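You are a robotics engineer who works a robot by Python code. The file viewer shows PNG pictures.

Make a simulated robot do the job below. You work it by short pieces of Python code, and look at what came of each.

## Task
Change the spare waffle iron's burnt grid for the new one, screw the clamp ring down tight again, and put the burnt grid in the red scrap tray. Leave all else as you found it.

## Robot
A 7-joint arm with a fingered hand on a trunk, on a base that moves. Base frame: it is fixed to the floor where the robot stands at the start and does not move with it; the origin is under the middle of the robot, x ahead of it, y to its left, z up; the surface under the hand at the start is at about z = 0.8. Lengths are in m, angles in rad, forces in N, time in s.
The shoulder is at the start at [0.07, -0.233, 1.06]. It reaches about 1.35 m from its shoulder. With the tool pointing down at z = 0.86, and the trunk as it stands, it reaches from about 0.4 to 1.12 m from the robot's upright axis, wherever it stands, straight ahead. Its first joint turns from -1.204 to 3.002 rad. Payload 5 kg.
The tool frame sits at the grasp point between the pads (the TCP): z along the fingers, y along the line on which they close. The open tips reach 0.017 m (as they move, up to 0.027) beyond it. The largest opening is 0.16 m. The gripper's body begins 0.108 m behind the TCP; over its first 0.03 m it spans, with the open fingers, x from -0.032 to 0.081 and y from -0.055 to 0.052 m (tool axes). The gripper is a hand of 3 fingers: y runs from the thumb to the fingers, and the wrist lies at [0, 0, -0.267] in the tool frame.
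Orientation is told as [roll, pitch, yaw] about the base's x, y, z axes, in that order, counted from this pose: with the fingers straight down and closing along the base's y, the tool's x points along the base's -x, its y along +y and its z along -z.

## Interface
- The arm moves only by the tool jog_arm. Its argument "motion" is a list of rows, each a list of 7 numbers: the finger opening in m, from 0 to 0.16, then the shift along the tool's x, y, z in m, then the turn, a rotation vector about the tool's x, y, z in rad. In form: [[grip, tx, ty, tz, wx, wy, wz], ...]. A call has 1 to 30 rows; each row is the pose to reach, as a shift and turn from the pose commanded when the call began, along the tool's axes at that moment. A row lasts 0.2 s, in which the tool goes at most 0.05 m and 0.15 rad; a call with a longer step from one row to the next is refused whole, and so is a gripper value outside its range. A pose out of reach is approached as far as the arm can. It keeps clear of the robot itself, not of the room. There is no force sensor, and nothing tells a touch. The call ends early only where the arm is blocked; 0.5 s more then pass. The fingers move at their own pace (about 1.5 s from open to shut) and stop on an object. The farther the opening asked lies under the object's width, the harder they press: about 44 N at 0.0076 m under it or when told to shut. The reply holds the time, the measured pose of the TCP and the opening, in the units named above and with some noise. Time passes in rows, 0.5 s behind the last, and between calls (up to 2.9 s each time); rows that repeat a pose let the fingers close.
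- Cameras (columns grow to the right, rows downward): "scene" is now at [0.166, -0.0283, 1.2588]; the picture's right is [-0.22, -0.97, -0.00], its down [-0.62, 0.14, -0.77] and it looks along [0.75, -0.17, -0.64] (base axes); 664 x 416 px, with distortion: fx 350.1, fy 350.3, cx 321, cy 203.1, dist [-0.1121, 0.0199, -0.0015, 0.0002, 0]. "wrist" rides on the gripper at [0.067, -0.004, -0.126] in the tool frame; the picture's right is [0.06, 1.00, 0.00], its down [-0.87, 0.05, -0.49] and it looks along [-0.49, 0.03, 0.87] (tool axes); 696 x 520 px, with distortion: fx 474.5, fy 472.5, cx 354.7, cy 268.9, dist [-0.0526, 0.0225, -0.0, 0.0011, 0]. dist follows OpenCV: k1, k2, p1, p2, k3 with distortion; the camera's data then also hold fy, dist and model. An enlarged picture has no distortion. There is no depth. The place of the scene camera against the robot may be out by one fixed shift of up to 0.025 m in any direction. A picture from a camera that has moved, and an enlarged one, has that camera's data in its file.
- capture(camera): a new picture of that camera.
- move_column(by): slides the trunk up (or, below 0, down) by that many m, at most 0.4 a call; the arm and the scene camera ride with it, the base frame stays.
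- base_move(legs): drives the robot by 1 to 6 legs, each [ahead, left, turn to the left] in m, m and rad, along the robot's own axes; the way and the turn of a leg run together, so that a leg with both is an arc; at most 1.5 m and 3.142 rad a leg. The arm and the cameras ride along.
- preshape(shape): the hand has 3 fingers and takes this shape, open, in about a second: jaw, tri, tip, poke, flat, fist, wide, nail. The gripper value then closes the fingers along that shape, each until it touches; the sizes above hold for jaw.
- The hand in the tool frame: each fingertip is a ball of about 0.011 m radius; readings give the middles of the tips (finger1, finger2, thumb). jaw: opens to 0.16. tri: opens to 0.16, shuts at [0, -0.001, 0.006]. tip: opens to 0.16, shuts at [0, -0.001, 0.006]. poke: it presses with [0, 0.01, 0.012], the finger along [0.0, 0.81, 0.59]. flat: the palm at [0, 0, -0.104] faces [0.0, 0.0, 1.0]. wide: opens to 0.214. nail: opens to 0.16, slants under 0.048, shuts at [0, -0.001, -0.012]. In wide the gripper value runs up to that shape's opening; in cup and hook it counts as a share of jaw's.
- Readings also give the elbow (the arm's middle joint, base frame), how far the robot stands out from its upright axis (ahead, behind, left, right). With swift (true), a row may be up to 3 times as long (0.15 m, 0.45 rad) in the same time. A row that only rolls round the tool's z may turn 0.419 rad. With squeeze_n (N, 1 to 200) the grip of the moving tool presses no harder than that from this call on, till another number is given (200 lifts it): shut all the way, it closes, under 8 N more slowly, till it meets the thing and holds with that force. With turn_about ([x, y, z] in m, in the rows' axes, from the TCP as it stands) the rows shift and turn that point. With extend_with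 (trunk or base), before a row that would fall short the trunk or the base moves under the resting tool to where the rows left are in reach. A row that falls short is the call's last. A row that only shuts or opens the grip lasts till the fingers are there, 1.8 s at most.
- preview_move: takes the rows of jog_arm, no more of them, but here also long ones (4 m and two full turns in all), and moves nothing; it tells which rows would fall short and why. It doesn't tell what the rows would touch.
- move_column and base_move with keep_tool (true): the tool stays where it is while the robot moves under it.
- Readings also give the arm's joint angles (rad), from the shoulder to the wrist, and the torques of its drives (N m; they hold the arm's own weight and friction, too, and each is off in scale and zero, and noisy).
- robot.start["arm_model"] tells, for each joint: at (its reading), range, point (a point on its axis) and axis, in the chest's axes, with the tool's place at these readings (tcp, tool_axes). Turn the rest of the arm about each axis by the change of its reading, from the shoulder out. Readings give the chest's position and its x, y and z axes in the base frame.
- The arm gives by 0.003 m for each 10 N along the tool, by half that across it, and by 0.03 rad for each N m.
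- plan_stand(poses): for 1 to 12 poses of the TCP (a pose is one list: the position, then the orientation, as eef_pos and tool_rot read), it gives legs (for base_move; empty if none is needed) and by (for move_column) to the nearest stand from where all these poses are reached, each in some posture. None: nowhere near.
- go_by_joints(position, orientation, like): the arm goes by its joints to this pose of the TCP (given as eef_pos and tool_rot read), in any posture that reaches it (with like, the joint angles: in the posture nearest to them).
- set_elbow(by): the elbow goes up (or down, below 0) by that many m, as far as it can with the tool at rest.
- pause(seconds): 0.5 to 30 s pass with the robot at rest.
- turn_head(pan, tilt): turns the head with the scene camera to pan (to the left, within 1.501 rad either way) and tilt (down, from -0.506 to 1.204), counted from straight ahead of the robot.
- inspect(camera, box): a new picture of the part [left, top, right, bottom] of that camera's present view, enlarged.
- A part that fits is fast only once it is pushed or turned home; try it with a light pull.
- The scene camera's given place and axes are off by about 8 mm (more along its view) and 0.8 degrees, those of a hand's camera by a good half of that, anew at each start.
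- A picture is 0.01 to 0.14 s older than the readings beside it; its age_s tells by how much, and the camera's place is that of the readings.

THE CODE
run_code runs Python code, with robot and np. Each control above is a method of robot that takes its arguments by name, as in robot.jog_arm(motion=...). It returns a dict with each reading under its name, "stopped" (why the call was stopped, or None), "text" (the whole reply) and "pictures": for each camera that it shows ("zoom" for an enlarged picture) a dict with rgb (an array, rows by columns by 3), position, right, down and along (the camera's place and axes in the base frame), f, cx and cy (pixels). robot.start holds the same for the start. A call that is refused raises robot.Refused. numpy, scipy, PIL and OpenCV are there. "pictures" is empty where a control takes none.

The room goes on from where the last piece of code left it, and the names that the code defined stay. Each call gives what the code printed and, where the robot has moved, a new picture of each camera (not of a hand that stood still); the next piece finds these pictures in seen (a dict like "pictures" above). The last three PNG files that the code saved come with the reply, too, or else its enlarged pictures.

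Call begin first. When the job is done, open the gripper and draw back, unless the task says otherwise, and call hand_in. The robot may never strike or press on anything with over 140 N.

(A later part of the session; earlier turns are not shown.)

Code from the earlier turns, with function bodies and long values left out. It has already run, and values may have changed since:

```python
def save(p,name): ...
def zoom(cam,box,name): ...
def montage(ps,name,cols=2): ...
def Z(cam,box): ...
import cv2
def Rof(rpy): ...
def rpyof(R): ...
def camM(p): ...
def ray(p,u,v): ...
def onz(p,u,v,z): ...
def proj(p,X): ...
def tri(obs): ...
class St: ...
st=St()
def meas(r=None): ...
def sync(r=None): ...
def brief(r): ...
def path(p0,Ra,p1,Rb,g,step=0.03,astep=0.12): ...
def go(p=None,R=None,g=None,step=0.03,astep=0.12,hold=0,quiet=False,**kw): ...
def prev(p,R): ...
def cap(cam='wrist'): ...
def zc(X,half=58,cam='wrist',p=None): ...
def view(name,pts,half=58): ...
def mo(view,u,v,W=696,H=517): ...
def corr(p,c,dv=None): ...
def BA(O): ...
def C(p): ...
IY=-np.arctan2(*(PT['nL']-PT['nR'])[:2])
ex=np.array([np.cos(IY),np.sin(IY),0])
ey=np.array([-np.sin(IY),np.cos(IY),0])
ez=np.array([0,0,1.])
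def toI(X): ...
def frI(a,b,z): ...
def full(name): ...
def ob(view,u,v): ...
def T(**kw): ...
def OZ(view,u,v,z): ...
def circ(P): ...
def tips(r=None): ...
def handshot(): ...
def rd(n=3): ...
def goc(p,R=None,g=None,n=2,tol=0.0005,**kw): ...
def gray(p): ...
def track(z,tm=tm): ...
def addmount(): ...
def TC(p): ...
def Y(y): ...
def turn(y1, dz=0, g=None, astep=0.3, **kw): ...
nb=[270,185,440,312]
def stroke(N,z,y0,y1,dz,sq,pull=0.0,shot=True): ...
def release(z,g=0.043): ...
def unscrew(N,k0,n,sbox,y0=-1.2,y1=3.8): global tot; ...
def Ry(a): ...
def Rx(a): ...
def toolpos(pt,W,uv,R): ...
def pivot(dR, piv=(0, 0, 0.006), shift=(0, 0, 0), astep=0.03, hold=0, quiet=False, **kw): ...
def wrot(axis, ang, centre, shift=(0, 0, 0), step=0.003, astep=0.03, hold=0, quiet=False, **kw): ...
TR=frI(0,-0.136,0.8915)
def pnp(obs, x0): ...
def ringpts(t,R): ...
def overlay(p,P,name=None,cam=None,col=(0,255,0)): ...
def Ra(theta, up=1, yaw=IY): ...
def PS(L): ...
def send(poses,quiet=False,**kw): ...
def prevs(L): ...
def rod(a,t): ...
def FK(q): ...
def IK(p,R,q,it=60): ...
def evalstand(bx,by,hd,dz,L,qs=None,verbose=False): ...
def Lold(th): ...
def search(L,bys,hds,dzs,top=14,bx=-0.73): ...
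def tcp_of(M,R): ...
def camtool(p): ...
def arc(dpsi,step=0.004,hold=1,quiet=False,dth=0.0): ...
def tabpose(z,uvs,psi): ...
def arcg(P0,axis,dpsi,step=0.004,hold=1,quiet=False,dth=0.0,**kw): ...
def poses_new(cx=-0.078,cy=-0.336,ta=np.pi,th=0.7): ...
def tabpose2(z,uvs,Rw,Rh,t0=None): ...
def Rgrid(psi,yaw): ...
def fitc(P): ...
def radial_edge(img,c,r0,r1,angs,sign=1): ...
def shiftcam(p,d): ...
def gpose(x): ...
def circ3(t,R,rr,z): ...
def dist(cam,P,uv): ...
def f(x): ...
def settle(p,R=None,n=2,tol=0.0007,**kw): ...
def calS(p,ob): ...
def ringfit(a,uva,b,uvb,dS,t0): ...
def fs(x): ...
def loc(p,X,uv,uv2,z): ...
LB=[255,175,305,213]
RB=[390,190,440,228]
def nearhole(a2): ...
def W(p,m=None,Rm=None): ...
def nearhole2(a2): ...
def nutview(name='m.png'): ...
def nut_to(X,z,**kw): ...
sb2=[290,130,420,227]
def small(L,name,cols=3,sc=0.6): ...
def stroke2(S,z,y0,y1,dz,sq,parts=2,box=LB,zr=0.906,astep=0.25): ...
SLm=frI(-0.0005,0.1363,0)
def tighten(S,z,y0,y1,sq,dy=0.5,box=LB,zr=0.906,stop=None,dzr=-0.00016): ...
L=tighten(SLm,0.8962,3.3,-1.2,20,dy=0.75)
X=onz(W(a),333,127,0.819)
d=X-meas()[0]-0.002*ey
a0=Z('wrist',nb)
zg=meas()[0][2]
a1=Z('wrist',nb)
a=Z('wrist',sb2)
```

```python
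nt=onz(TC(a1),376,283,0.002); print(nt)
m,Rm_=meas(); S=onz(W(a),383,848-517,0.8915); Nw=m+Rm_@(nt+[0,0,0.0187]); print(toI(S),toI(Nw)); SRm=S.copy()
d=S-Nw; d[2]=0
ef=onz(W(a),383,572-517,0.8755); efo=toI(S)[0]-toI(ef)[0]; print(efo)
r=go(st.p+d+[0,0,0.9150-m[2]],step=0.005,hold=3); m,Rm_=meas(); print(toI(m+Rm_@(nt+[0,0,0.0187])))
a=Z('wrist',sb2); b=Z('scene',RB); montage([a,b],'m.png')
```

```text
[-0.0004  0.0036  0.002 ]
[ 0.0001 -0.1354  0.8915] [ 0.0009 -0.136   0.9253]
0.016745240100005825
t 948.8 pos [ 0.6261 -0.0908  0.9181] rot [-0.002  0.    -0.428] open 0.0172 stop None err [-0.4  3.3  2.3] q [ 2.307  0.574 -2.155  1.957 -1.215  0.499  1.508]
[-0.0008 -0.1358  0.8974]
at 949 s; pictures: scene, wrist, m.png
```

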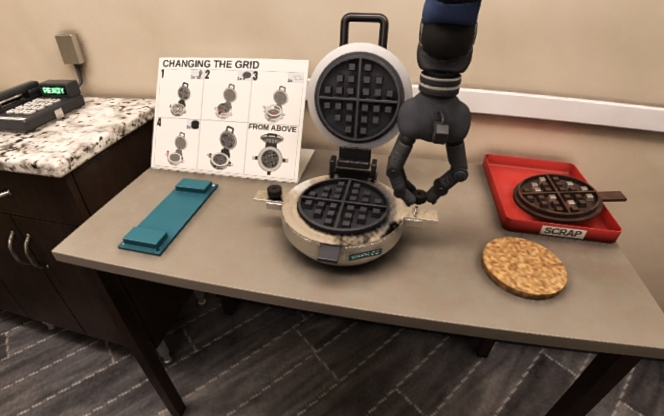

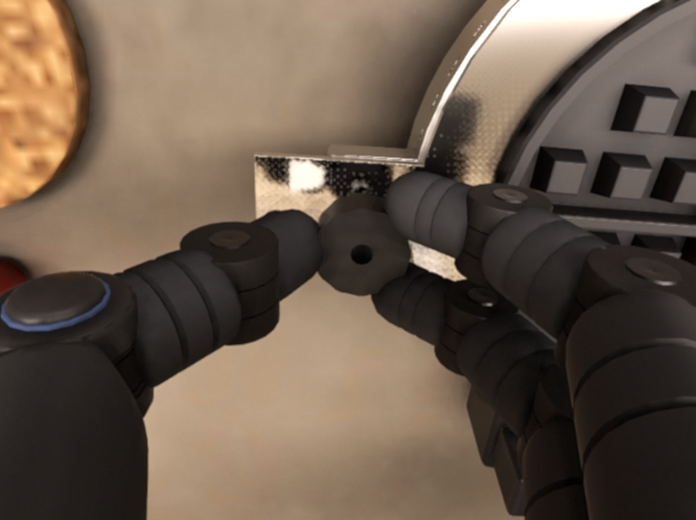

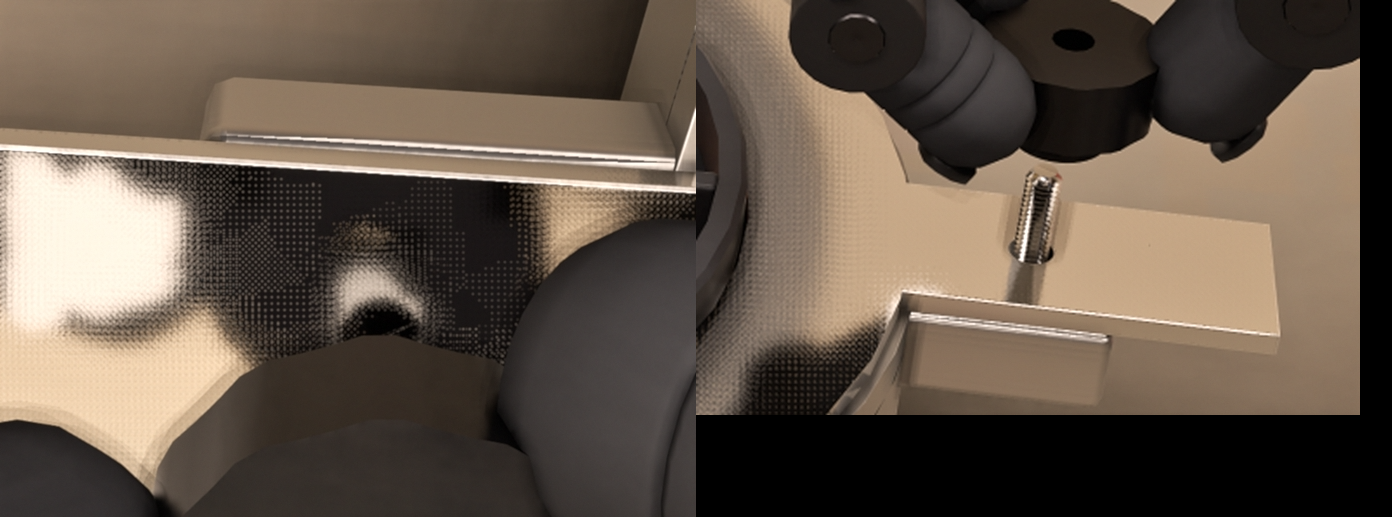

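```python
m,Rm_=meas(); sx=toI(onz(W(a),383,172,0.8755))[0]+efo; nx=toI(m+Rm_@(nt+[0,0,0.0187]))[0]; print(sx,nx)
dx=float(np.clip(sx-nx,-0.0015,0.0015))
r=go(st.p+dx*ex+0.0014*ey-0.004*ez,step=0.002,hold=3); print(toI(meas()[0]))
a=Z('wrist',sb2); b=Z('scene',RB); montage([a,b],'m.png')
```

```text
-0.0006577417419477705 -0.0007914050573986542
t 950.1 pos [ 0.627  -0.0896  0.9135] rot [-0.002  0.    -0.428] open 0.0172 stop None err [-0.2  3.3  1.7] q [ 2.3    0.574 -2.155  1.96  -1.211  0.492  1.513]
[-0.0009 -0.138   0.9135]
at 950 s; pictures: scene, wrist, m.png
```

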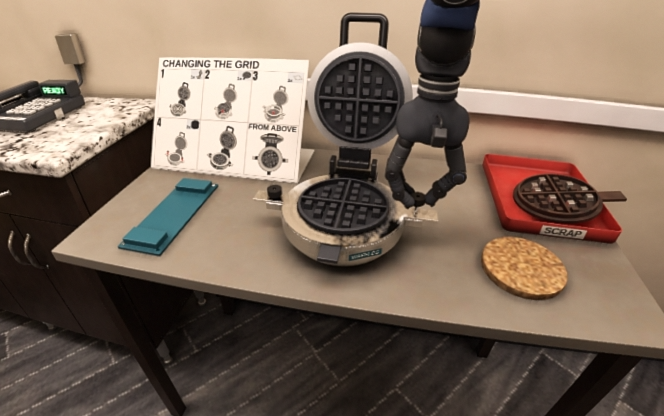

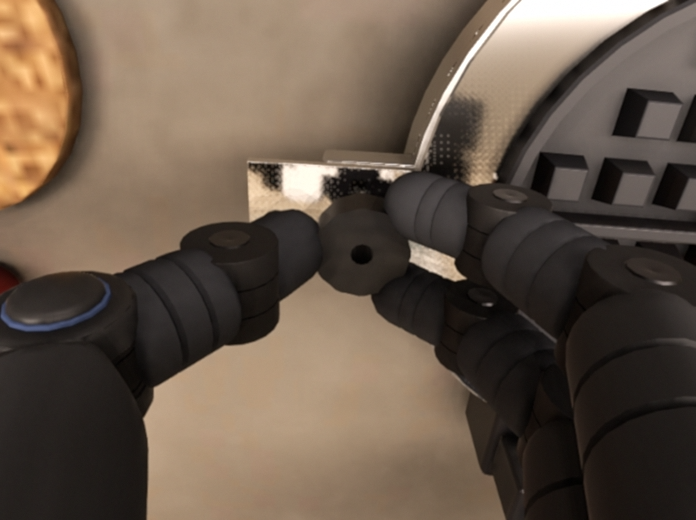

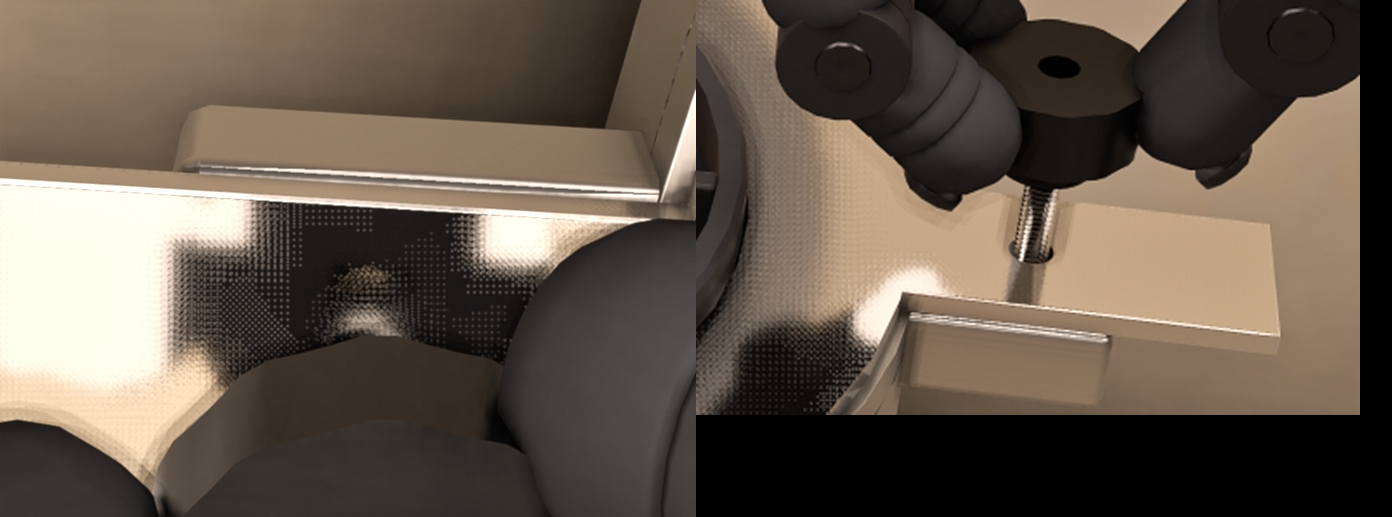

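```python
r=go(st.p-0.006*ez,step=0.0015,hold=2); a1=Z('wrist',nb); b1=Z('scene',RB)
r=go(st.p-0.005*ez,step=0.0015,hold=2); a=Z('wrist',nb); b=Z('scene',RB); montage([a1,b1,a,b],'m.png'); print(tips())
```

```text
t 951.5 pos [ 0.627  -0.0891  0.9087] rot [-0.002  0.    -0.428] open 0.0173 stop None err [-0.2  3.8  2.9] q [ 2.293  0.574 -2.154  1.962 -1.21   0.483  1.515]
t 953.0 pos [ 0.628  -0.0896  0.9009] rot [-0.002  0.    -0.428] open 0.0166 stop None err [0.8 3.3 0.1] q [ 2.285  0.574 -2.155  1.962 -1.206  0.475  1.517]
[[ 0.0146  0.0188  0.0065]
 [-0.0156  0.0169  0.0071]
 [ 0.0002 -0.0188  0.0038]]
at 953 s; pictures: scene, wrist, m.png
```

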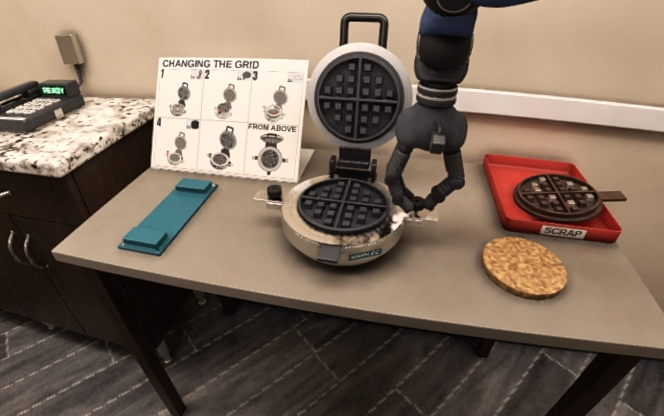

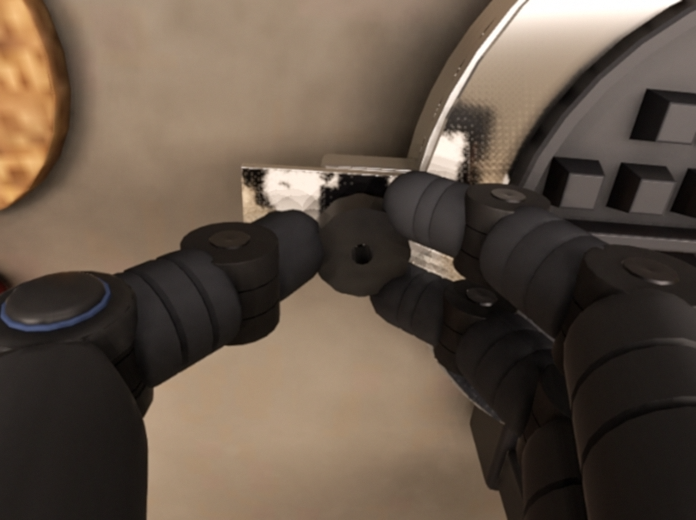

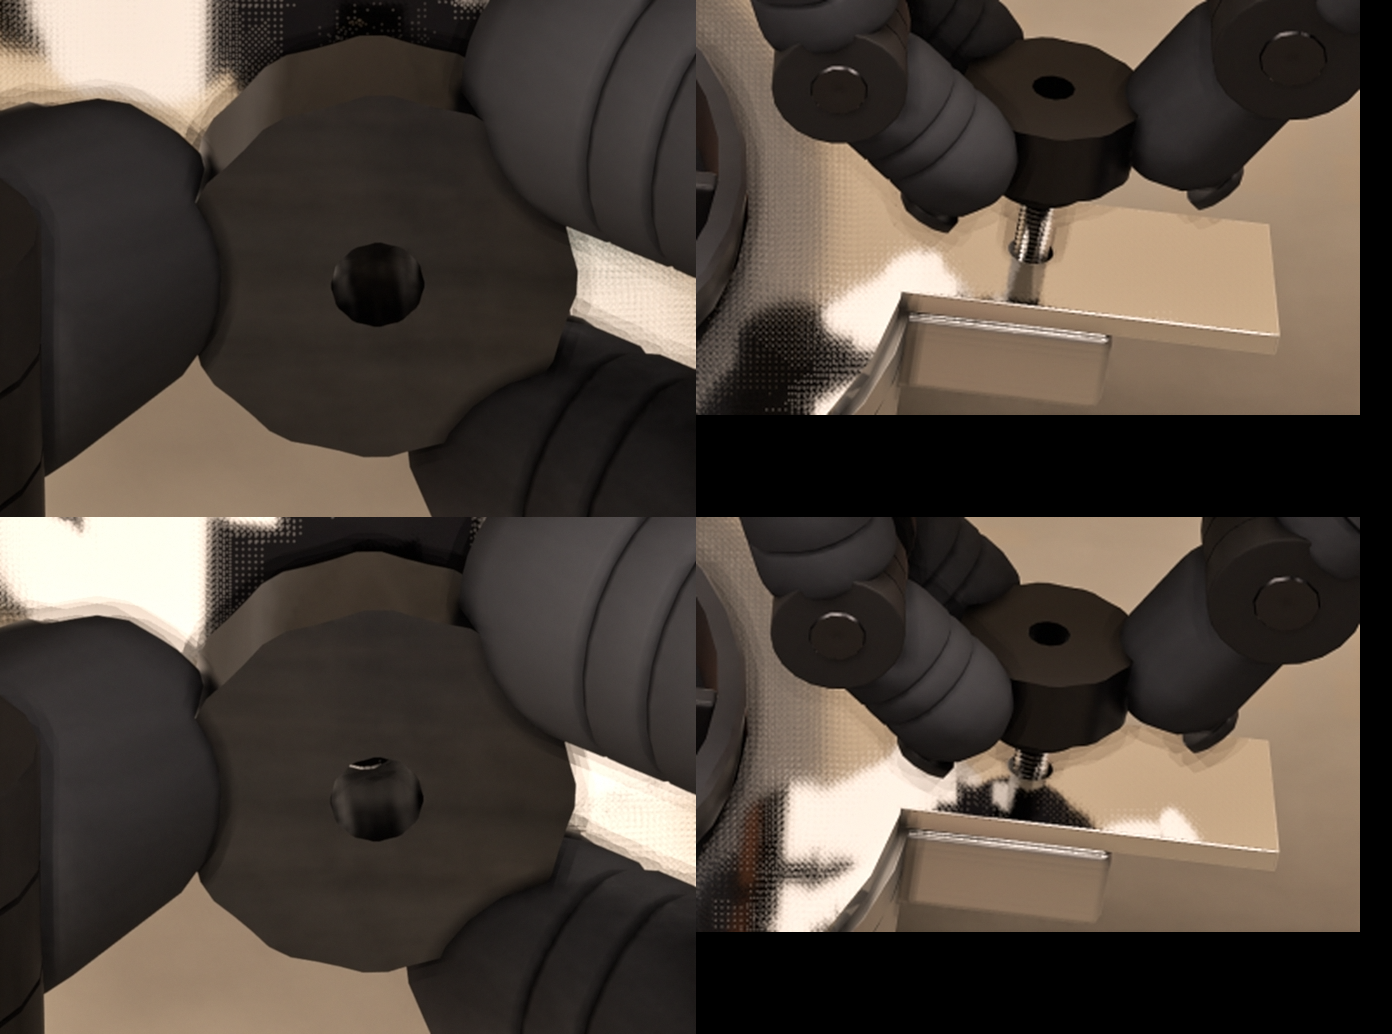

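```python
r=go(st.p-0.001*ez,hold=1,quiet=True)
r=go(g=0.043,hold=1)
SRm=frI(-0.0003,-0.1352,0)
r=settle(np.r_[SRm[:2],0.908],step=0.005)
st.yaw=float(rpyof(st.R)[2]); print(st.yaw, r["joints allow a turn about the tool's z of"])
L=[]
for k in range(0,3): L+=stroke2(SRm,0.9003-0.0008*k,3.7,-1.3,-0.0012,20,box=RB)
small(L,'m2.png')
```

```text
t 954.9 pos [ 0.6273 -0.09    0.9012] rot [-0.004  0.    -0.428] open 0.0436 stop None err [0.1 2.9 1.4] q [ 2.283  0.574 -2.155  1.962 -1.206  0.475  1.517]
settled [ 0.001  -0.1346  0.9083] target [-0.0003 -0.1352  0.908 ] [-0.004, 0.0, -0.428]
-0.4267005668023163 [1.396, -4.538]
t 969.0 [ 0.0003 -0.1362  0.8993] yaw -1.304 open 0.0169 tq7 [-0.33, -0.03, -0.1] [0.37, 0.09]
t 983.3 [ 0.0001 -0.1368  0.9003] yaw -1.308 open 0.0192 tq7 [-0.12, -0.36, -0.2] [0.15, 1.14]
t 997.1 [ 0.0008 -0.1362  0.8975] yaw -1.306 open 0.0186 tq7 [-0.05, -0.21, -0.21] [0.8, 0.18]
at 999 s; pictures: scene, wrist, m2.png
```

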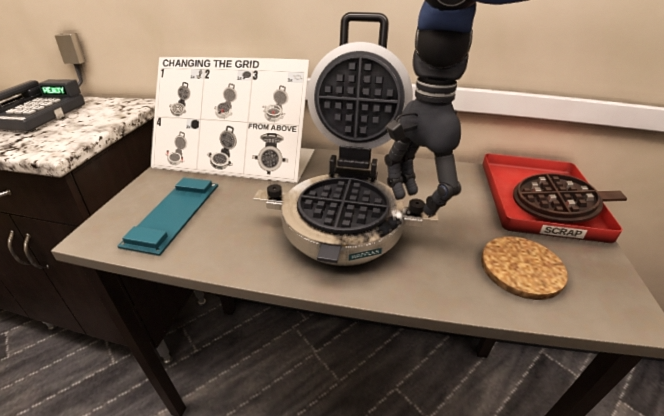

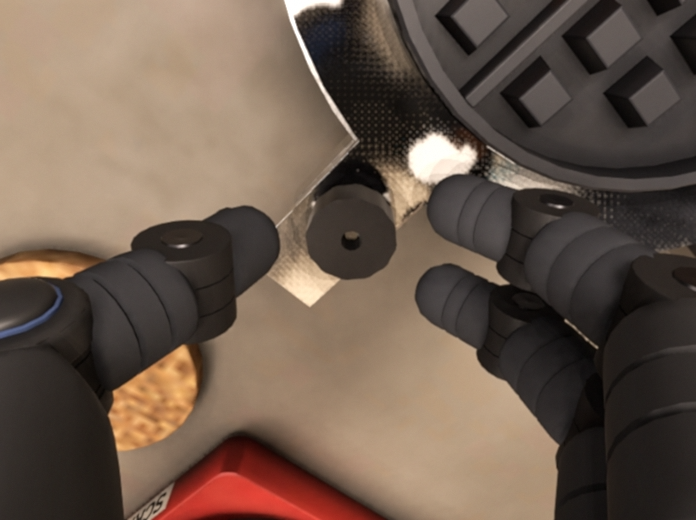

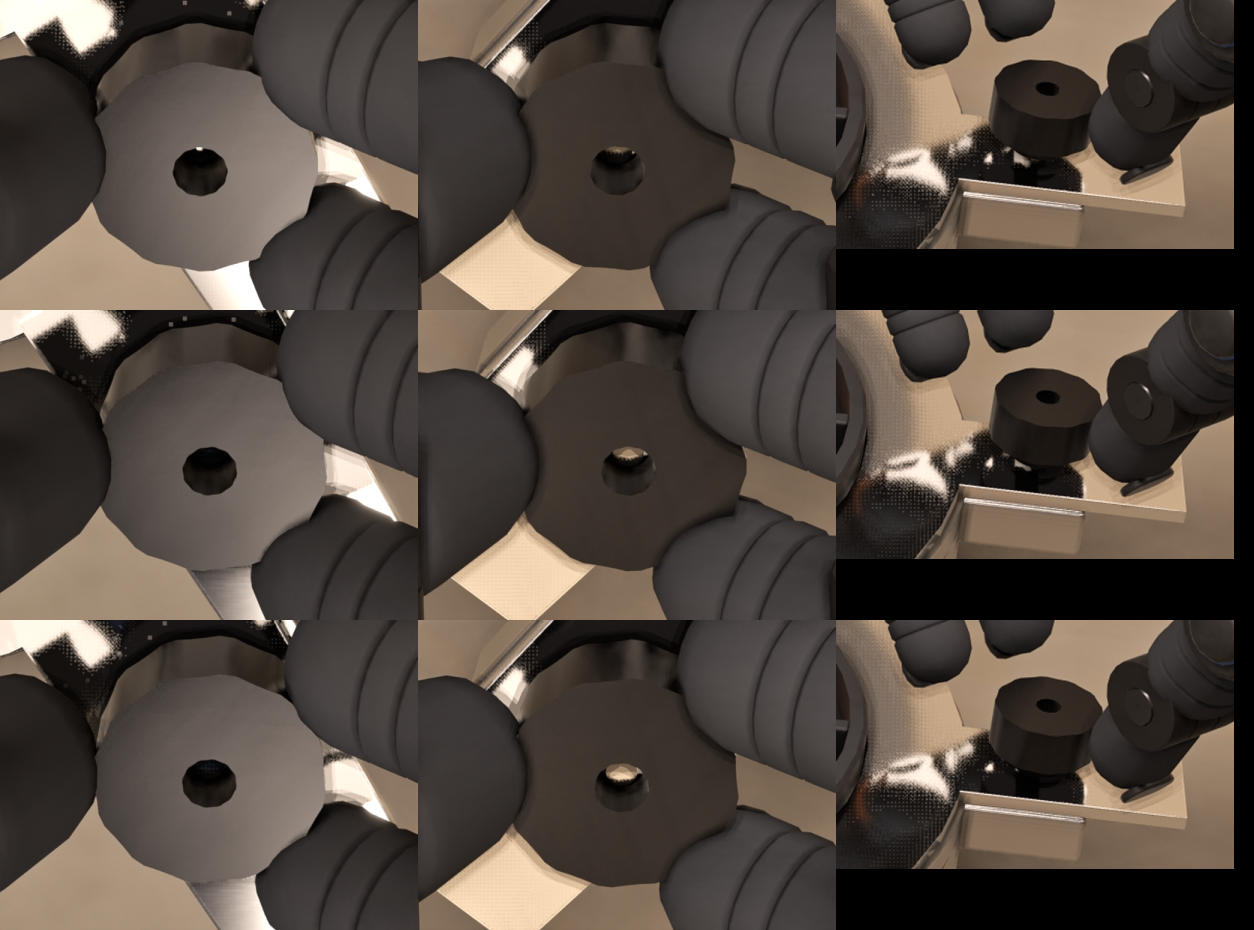

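```python
L=[]
for k in range(3,5): L+=stroke2(SRm,0.9003-0.0008*k,3.7,-1.3,-0.001,20,box=RB)
L+=tighten(SRm,0.8962,3.2,-1.3,20,dy=0.75,box=RB)
small(L,'m2.png',cols=4,sc=0.48)
```

```text
t 1010.7 [-0.0007 -0.1365  0.897 ] yaw -1.309 open 0.0173 tq7 [-0.12, -0.11, 0.01] [-1.91, -0.11]
t 1024.7 [ 0.0001 -0.1362  0.8951] yaw -1.307 open 0.018 tq7 [-0.01, -0.1, -0.28] [-1.4, 0.77]
start [ 0.0003 -0.1346  0.896 ] 0.0178 0.06
2.45 lag 0.0 tq -0.14 open 0.0163 [ 0.0151  0.0158 -0.0153  0.0177 -0.0001 -0.0202]
1.7 lag -0.002 tq 0.18 open 0.0163 [ 0.0151  0.0158 -0.0153  0.0177  0.0002 -0.0211]
0.95 lag 0.0 tq 0.03 open 0.0159 [ 0.0155  0.0155 -0.0157  0.0159  0.0003 -0.0218]
0.2 lag 0.007 tq 0.33 open 0.0166 [ 0.0146  0.0142 -0.0157  0.0159  0.0001 -0.0225]
-0.55 lag 0.002 tq -0.01 open 0.017 [ 0.0145  0.012  -0.0154  0.0181  0.0004 -0.0224]
-1.3 lag 0.005 tq 0.19 open 0.0165 [ 0.0145  0.01   -0.0149  0.0194  0.     -0.0214]
at 1046 s; pictures: scene, wrist, m2.png
```

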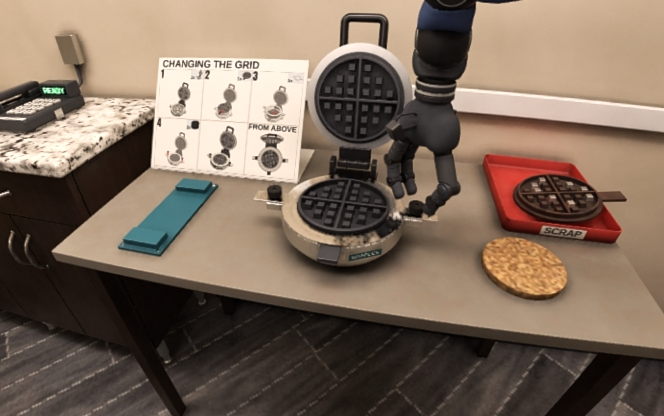

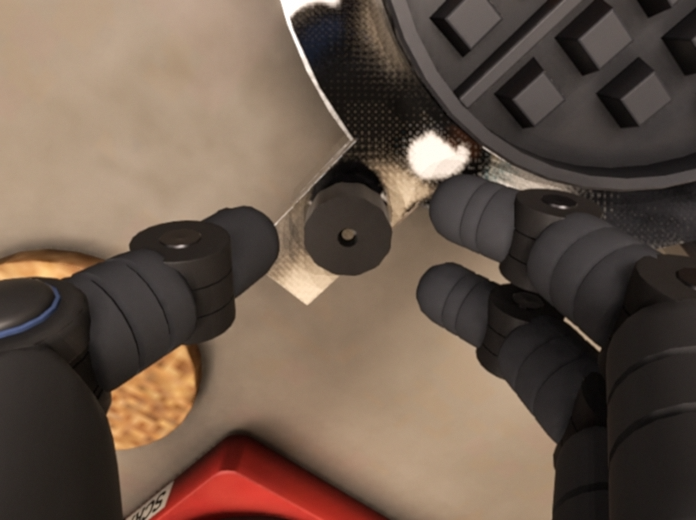

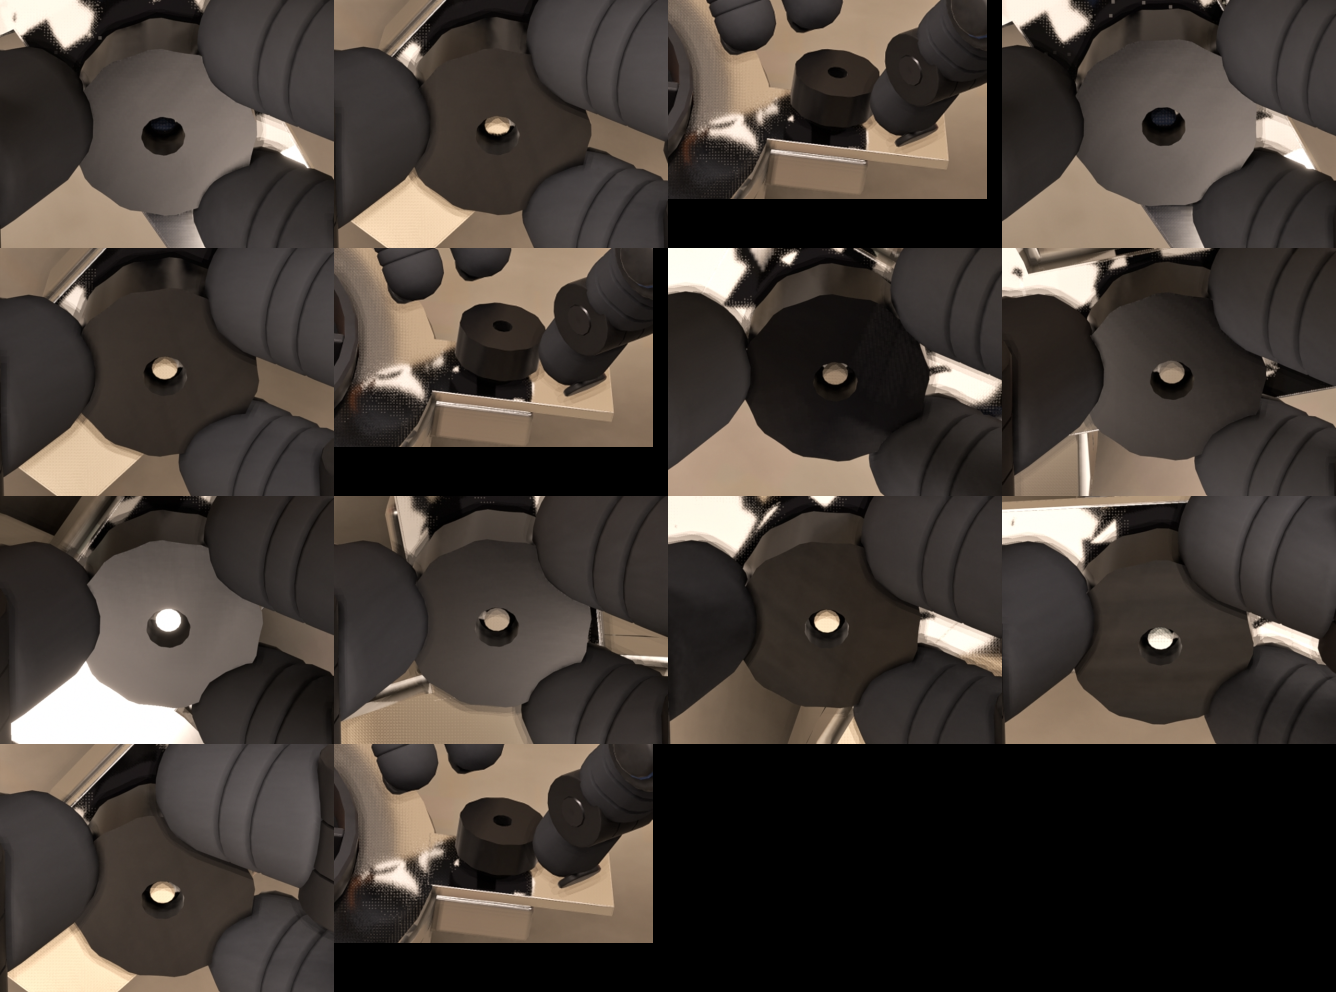

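```python
def phase(a,N=14,show=False):
    # polygon phase of the nut's top outline (tool frame), from the part not hidden by fingers
    c=TC(a); g=cv2.GaussianBlur(np.log(a['rgb'].astype(np.float32).mean(2)+8),(0,0),1.0)
    gx=cv2.Sobel(g,cv2.CV_32F,1,0); gy=cv2.Sobel(g,cv2.CV_32F,0,1); G=np.hypot(gx,gy)
    return G
L=tighten(SRm,0.8958,2.0,0.65,44,dy=0.15,box=RB,dzr=0)
small(L,'m2.png',cols=4,sc=0.48); LR=L
```

```text
start [-0.0014 -0.1355  0.895 ] 0.0202 -0.06
1.85 lag 0.008 tq -0.02 open 0.0194 [ 0.0153  0.0164 -0.0153  0.0125 -0.0002 -0.022 ]
1.7 lag 0.007 tq 0.09 open 0.0191 [ 0.015   0.0164 -0.0154  0.0126 -0.0002 -0.022 ]
1.55 lag 0.012 tq 0.26 open 0.0188 [ 0.0149  0.0137 -0.0156  0.0143 -0.0002 -0.022 ]
1.4 lag 0.017 tq 0.42 open 0.019 [ 0.0147  0.0128 -0.0151  0.0147 -0.0003 -0.0216]
1.25 lag 0.016 tq 0.39 open 0.0186 [ 0.0147  0.0128 -0.0151  0.0147 -0.0003 -0.0216]
1.1 lag 0.024 tq 0.39 open 0.0186 [ 0.0147  0.0128 -0.0151  0.0147 -0.0002 -0.0224]
0.95 lag 0.022 tq 0.42 open 0.0188 [ 0.0147  0.0128 -0.0151  0.0147 -0.0002 -0.0224]
0.8 lag 0.018 tq 0.5 open 0.0188 [ 0.0147  0.0128 -0.0151  0.0147 -0.0002 -0.0224]
0.65 lag 0.021 tq 0.52 open 0.0185 [ 0.0147  0.0128 -0.0151  0.0147 -0.0002 -0.0224]
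at 1062 s; pictures: scene, wrist, m2.png
```

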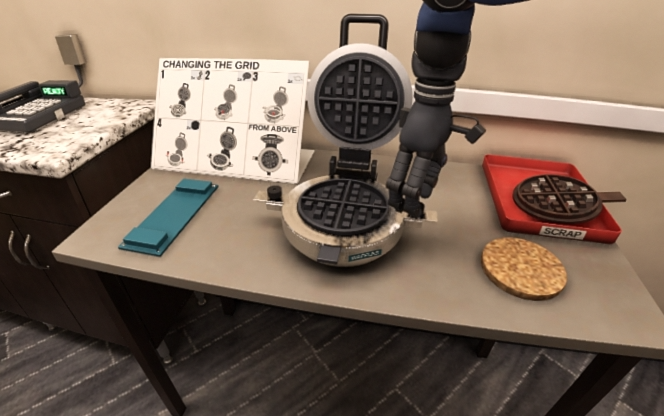

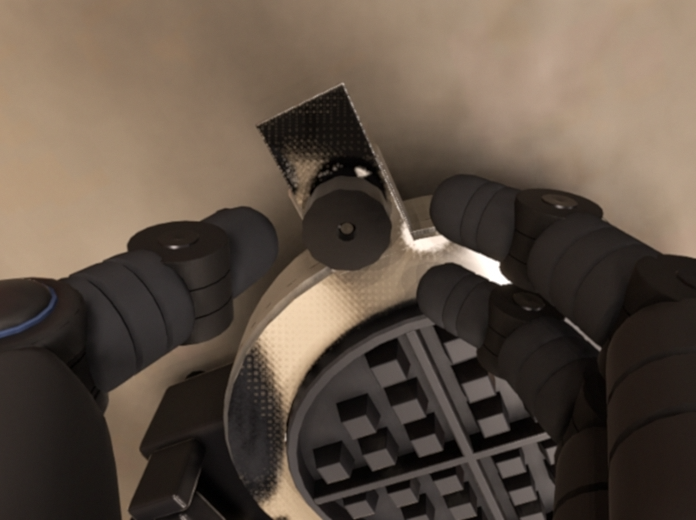

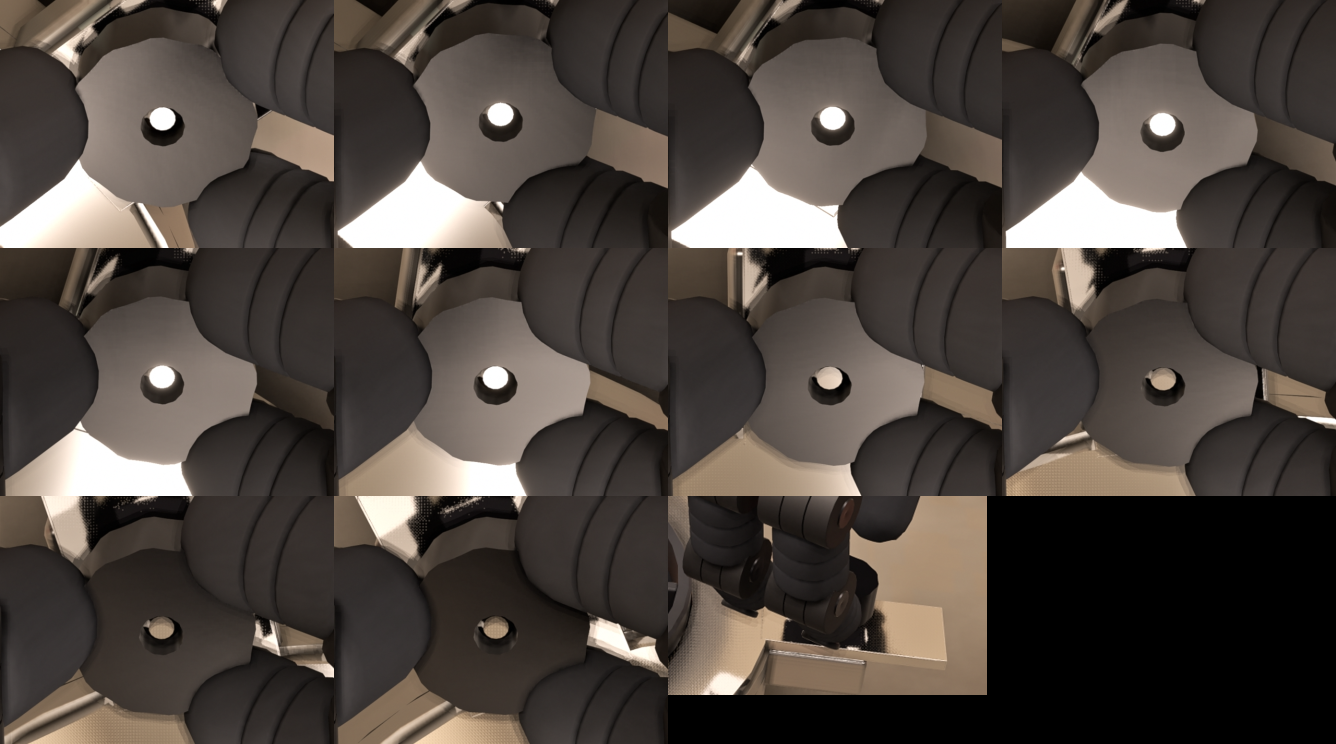

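```python
from scipy.ndimage import map_coordinates
from scipy.optimize import minimize
def polyfit(a,N=14,z=0.001,c0=None):
    c=TC(a); g=cv2.GaussianBlur(np.log(a['rgb'].astype(np.float32).mean(2)+8),(0,0),1.2)
    G=np.hypot(cv2.Sobel(g,cv2.CV_32F,1,0),cv2.Sobel(g,cv2.CV_32F,0,1)); G=np.sqrt(np.minimum(G,0.8))
    s_=np.linspace(0,1,9)[:-1]
    def pts(x):
        t_=x[2]+np.arange(N+1)*2*np.pi/N; V=np.c_[np.cos(t_),np.sin(t_)]
        P=(V[:-1,None]*(1-s_[None,:,None])+V[1:,None]*s_[None,:,None]).reshape(-1,2)
        Q=np.vstack([P*x[3],P*x[3]*0.232])+x[:2]
        return proj(c,np.c_[Q,np.full(len(Q),z)])
    def sc(x):
        q=pts(x); return -map_coordinates(G,[q[:,1],q[:,0]],order=1).mean()
    cand=sorted((sc([cx,cy,ph,R_]),cx,cy,ph,R_) for cx in np.arange(-0.003,0.0031,0.0003) for cy in np.arange(-0.003,0.0031,0.0003) for ph in (0,0.15,0.3) for R_ in (0.015,))[:4]
    best=None
    for _,cx,cy,_,R_ in cand:
        for ph in np.arange(0,2*np.pi/N,0.11):
            r_=minimize(lambda y: sc(y*[1e-3,1e-3,0.1,1e-3]),np.array([cx,cy,ph,R_])/[1e-3,1e-3,0.1,1e-3],method='Nelder-Mead',options=dict(xatol=0.01,fatol=1e-4,initial_simplex=np.array([cx,cy,ph,R_])/[1e-3,1e-3,0.1,1e-3]+np.vstack([np.zeros(4),np.eye(4)*0.25])))
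            if best is None or r_.fun<best.fun: best=r_
    x=best.x*[1e-3,1e-3,0.1,1e-3]; x[2]%=2*np.pi/N
    return x,-best.fun,pts(x)
out=[]
for N in (12,14,16): print(N,polyfit(LR[4],N)[:2])
for a in LR[:-1]:
    x,s_,q=polyfit(a); print(x.round(4),round(s_,3))
    im=a['rgb'].copy()
    for u_,v_ in q[:112:8]: cv2.circle(im,(int(u_),int(v_)),4,(0,255,0),-1)
    out.append(im)
small(out,'m2.png',cols=4,sc=0.48)
```

```text
12 (array([-0.0002,  0.0007,  0.3919,  0.0148]), np.float64(0.713055431842804))
14 (array([-0.0003,  0.0007,  0.3166,  0.0148]), np.float64(0.6857905983924866))
16 (array([-0.0003,  0.0007,  0.2288,  0.0147]), np.float64(0.683186948299408))
[0.0015 0.0007 0.2607 0.0148] 0.702
[0.0023 0.0013 0.2116 0.0147] 0.679
[0.0016 0.001  0.1296 0.0147] 0.677
[0.0006 0.0004 0.346  0.0147] 0.678
[-0.0003  0.0007  0.3166  0.0148] 0.686
[-0.0004  0.0006  0.3095  0.0148] 0.679
[-0.0005  0.0007  0.3488  0.0147] 0.65
[-0.0007  0.0007  0.2567  0.0148] 0.649
[-0.0008  0.0006  0.2386  0.0147] 0.654
[-0.0007  0.0007  0.2367  0.0148] 0.632
at 1062 s; pictures: m2.png
```

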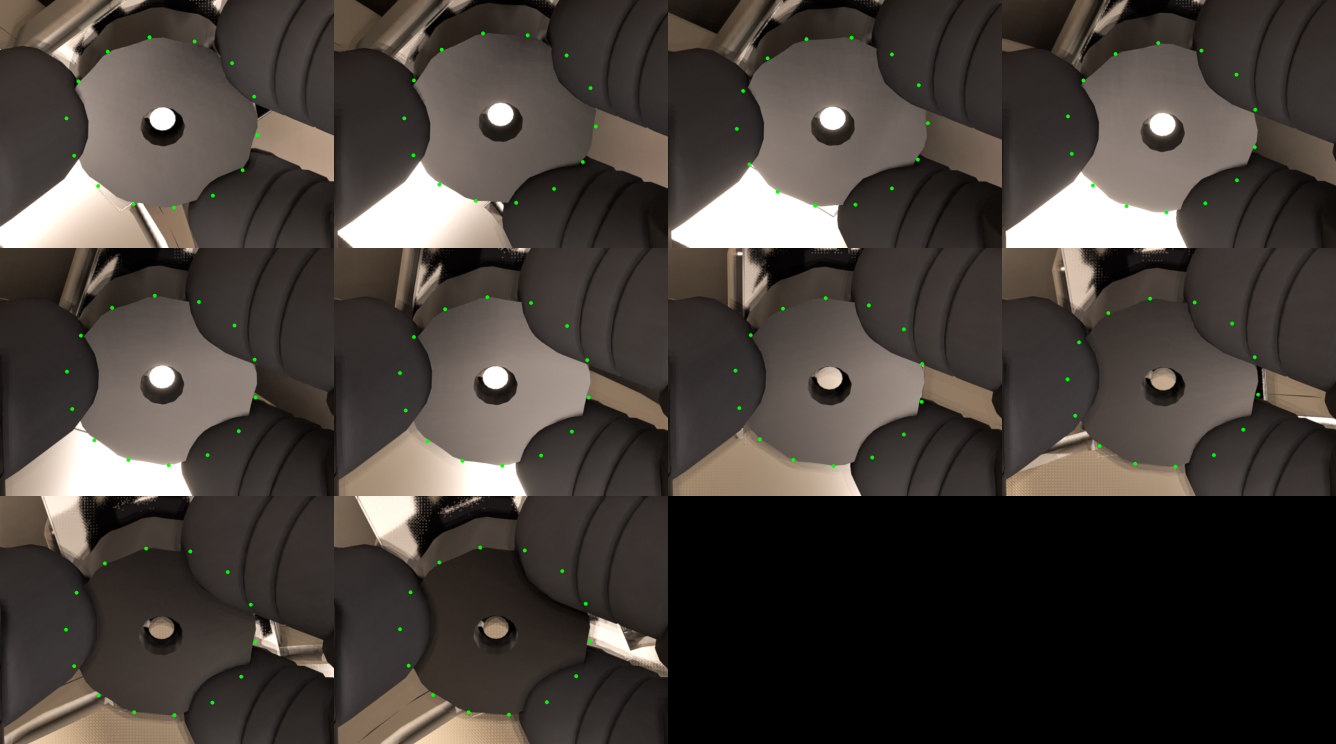

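```python
def phases(ims,dy=0.15):
    ph=[]
    for a in ims:
        x,s_,q=polyfit(a,12); ph.append(x[2])
    d=(np.diff(ph)+np.pi/12+0.1)%(np.pi/6)-np.pi/12-0.1
    print('phase',np.round(ph,3)); print('slip',d.round(3)); print('nut turn',(dy+d).round(3),'sum',(dy+d).sum().round(3))
phases(LR[:-1])
```

```text
phase [0.418 0.294 0.1   0.493 0.392 0.392 0.371 0.33  0.28  0.275]
slip [-0.124 -0.194 -0.131 -0.101  0.    -0.021 -0.041 -0.05  -0.006]
nut turn [ 0.026 -0.044  0.019  0.049  0.15   0.129  0.109  0.1    0.144] sum 0.683
at 1062 s; pictures: none, as the robot has not moved
```

```python
L=tighten(SRm,0.8958,2.4,0.15,60,dy=0.15,box=RB,dzr=0); LR=L
phases(L[:-1])
small(L,'m2.png',cols=5,sc=0.38)
```

```text
start [ 0.0007 -0.1334  0.8951] 0.0156 -0.17
2.25 lag 0.016 tq 0.53 open 0.0153 [ 0.0145  0.0153 -0.0157  0.0148 -0.0002 -0.0215]
2.1 lag 0.028 tq 0.59 open 0.015 [ 0.0156  0.0142 -0.0163  0.0153 -0.0002 -0.0215]
1.95 lag 0.019 tq 0.45 open 0.0153 [ 0.0151  0.0141 -0.0148  0.0171 -0.0002 -0.0215]
1.8 lag 0.008 tq 0.14 open 0.0145 [ 0.0156  0.0104 -0.0153  0.0187 -0.0002 -0.0215]
1.65 lag 0.011 tq 0.38 open 0.0144 [ 0.015   0.0083 -0.0151  0.0198 -0.0003 -0.0203]
1.5 lag 0.015 tq 0.47 open 0.0144 [ 0.0144  0.0076 -0.0151  0.0198 -0.0003 -0.0203]
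1.35 lag 0.009 tq 0.05 open 0.0144 [ 0.0154 -0.0009 -0.0151  0.0198 -0.0003 -0.0203]
1.2 lag 0.007 tq 0.3 open 0.0136 [ 0.0143 -0.0055 -0.0151  0.0198 -0.0002 -0.0189]
1.05 lag 0.009 tq 0.06 open 0.0135 [ 0.015  -0.0076 -0.0152  0.0214 -0.0002 -0.0189]
0.9 lag 0.008 tq -0.09 open 0.0135 [ 0.015  -0.0076 -0.0152  0.0214 -0.0002 -0.018 ]
0.75 lag 0.007 tq 0.02 open 0.0117 [ 0.0141 -0.0082 -0.0153  0.0193  0.0009 -0.0168]
0.6 lag 0.005 tq 0.17 open 0.0103 [ 0.0155 -0.01   -0.0143  0.0181  0.0006 -0.0155]
0.45 lag -0.004 tq -0.26 open 0.0089 [ 0.0155 -0.0117 -0.0151  0.0127 -0.0003 -0.0153]
0.3 lag 0.007 tq 0.04 open 0.0082 [ 0.0155 -0.0117 -0.0149  0.0091 -0.0003 -0.0153]
0.15 lag -0.0 tq 0.07 open 0.0044 [ 0.0152 -0.0079 -0.0147 -0.0056  0.0004 -0.0131]
phase [0.45  0.333 0.244 0.183 0.003 0.395 0.227 0.248 0.488 0.295 0.484 0.369 0.343 0.058 0.386 0.45 ]
slip [-0.117 -0.089 -0.061 -0.18  -0.132 -0.168  0.022 -0.284 -0.193 -0.334 -0.115 -0.026 -0.285 -0.196  0.065]
nut turn [ 0.033  0.061  0.089 -0.03   0.018 -0.018  0.172 -0.134 -0.043 -0.184  0.035  0.124 -0.135 -0.046  0.215] sum 0.156
at 1081 s; pictures: scene, wrist, m2.png
```

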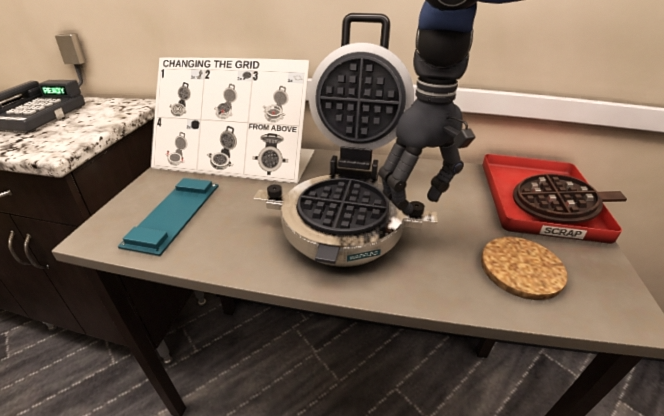

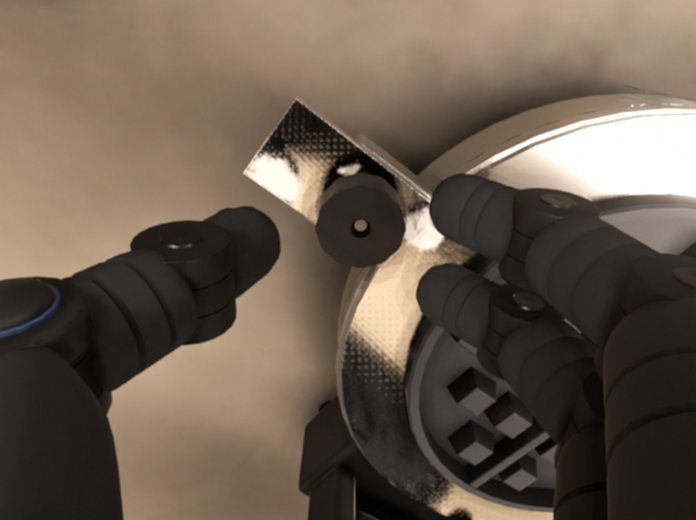

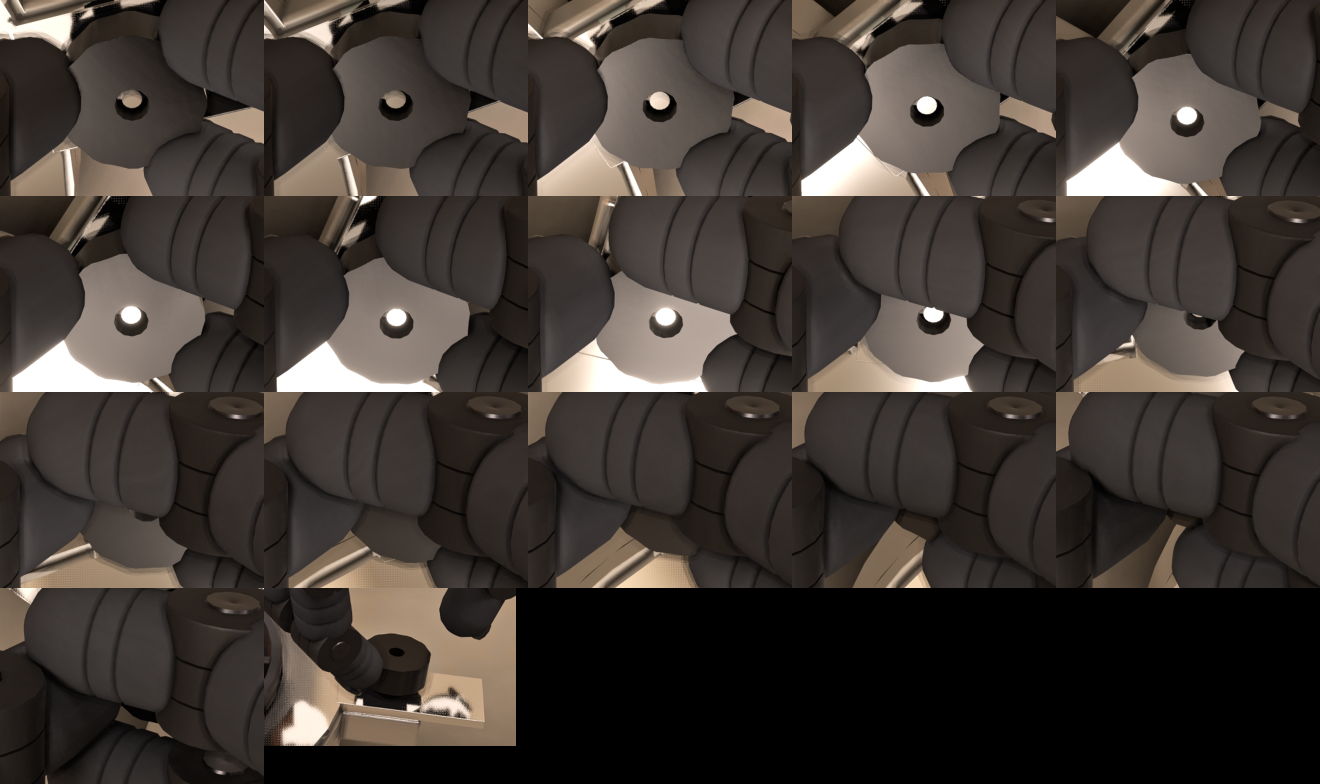

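```python
def openphase(S,y,z=0.905):
    turn(y,astep=0.3); p=np.array([S[0],S[1],z]); go(st.p+(p-meas()[0]),hold=2,quiet=True)
    a=Z('wrist',nb); m,Rm_=meas(); zt=m[2]-0.8942
    x,s_,q=polyfit(a,12,z=zt); v=Rm_@np.array([np.cos(x[2]),np.sin(x[2]),0]); ang=np.arctan2(v[1],v[0])%(np.pi/6)
    print('  world phase',round(ang,3),'centre',toI(m+Rm_@[x[0],x[1],zt]),'R',round(x[3],5),round(s_,2)); return a,m+Rm_@[x[0],x[1],zt]
def short(S,y0,dy=0.45,sq=60,z=0.8955):
    turn(y0,astep=0.3); p=np.array([S[0],S[1],z]); r=go(st.p+(p-meas()[0]),hold=1,quiet=True)
    e=p-meas()[0]
    if np.linalg.norm(e)>0.001: r=go(st.p+0.7*e,hold=1,quiet=True)
    r=go(g=0.0,squeeze_n=sq,quiet=True); tq=[r['joint torques'][6]]; lg=[]
    for k in range(1,int(round(dy/0.15))+1):
        r=turn(y0-0.15*k,astep=0.075); tq.append(r['joint torques'][6]); lg.append(round((r['tool_rot'][2]-st.yaw+np.pi)%(2*np.pi)-np.pi,3))
        if abs(tips()[0,1]-tips()[1,1])>0.006: break
    print('tq',tq,'lag',lg,tips()[:,1]); a=Z('wrist',nb)
    go(g=0.043,quiet=True); go([st.p[0],st.p[1],st.p[2]+0.009],quiet=True); return a
a,Sn=openphase(SRm,1.2); L=[a]
for k in range(2):
    L.append(short(Sn,1.2,0.6)); a,Sn=openphase(SRm,1.2); L.append(a)
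small(L,'m2.png')
```

```text
world phase 0.226 centre [-0.0047 -0.1357  0.8942] R 0.01485 0.83
tq [-0.15, 0.06, 0.29] lag [0.007, 0.008] [ 0.0092  0.0188 -0.0217]
  world phase 0.234 centre [-0.0029 -0.1339  0.8942] R 0.01486 0.83
tq [-0.34, 0.27] lag [0.011] [ 0.019   0.0106 -0.0211]
  world phase 0.203 centre [-0.0045 -0.1367  0.8942] R 0.01483 0.84
at 1099 s; pictures: scene, wrist, m2.png
```

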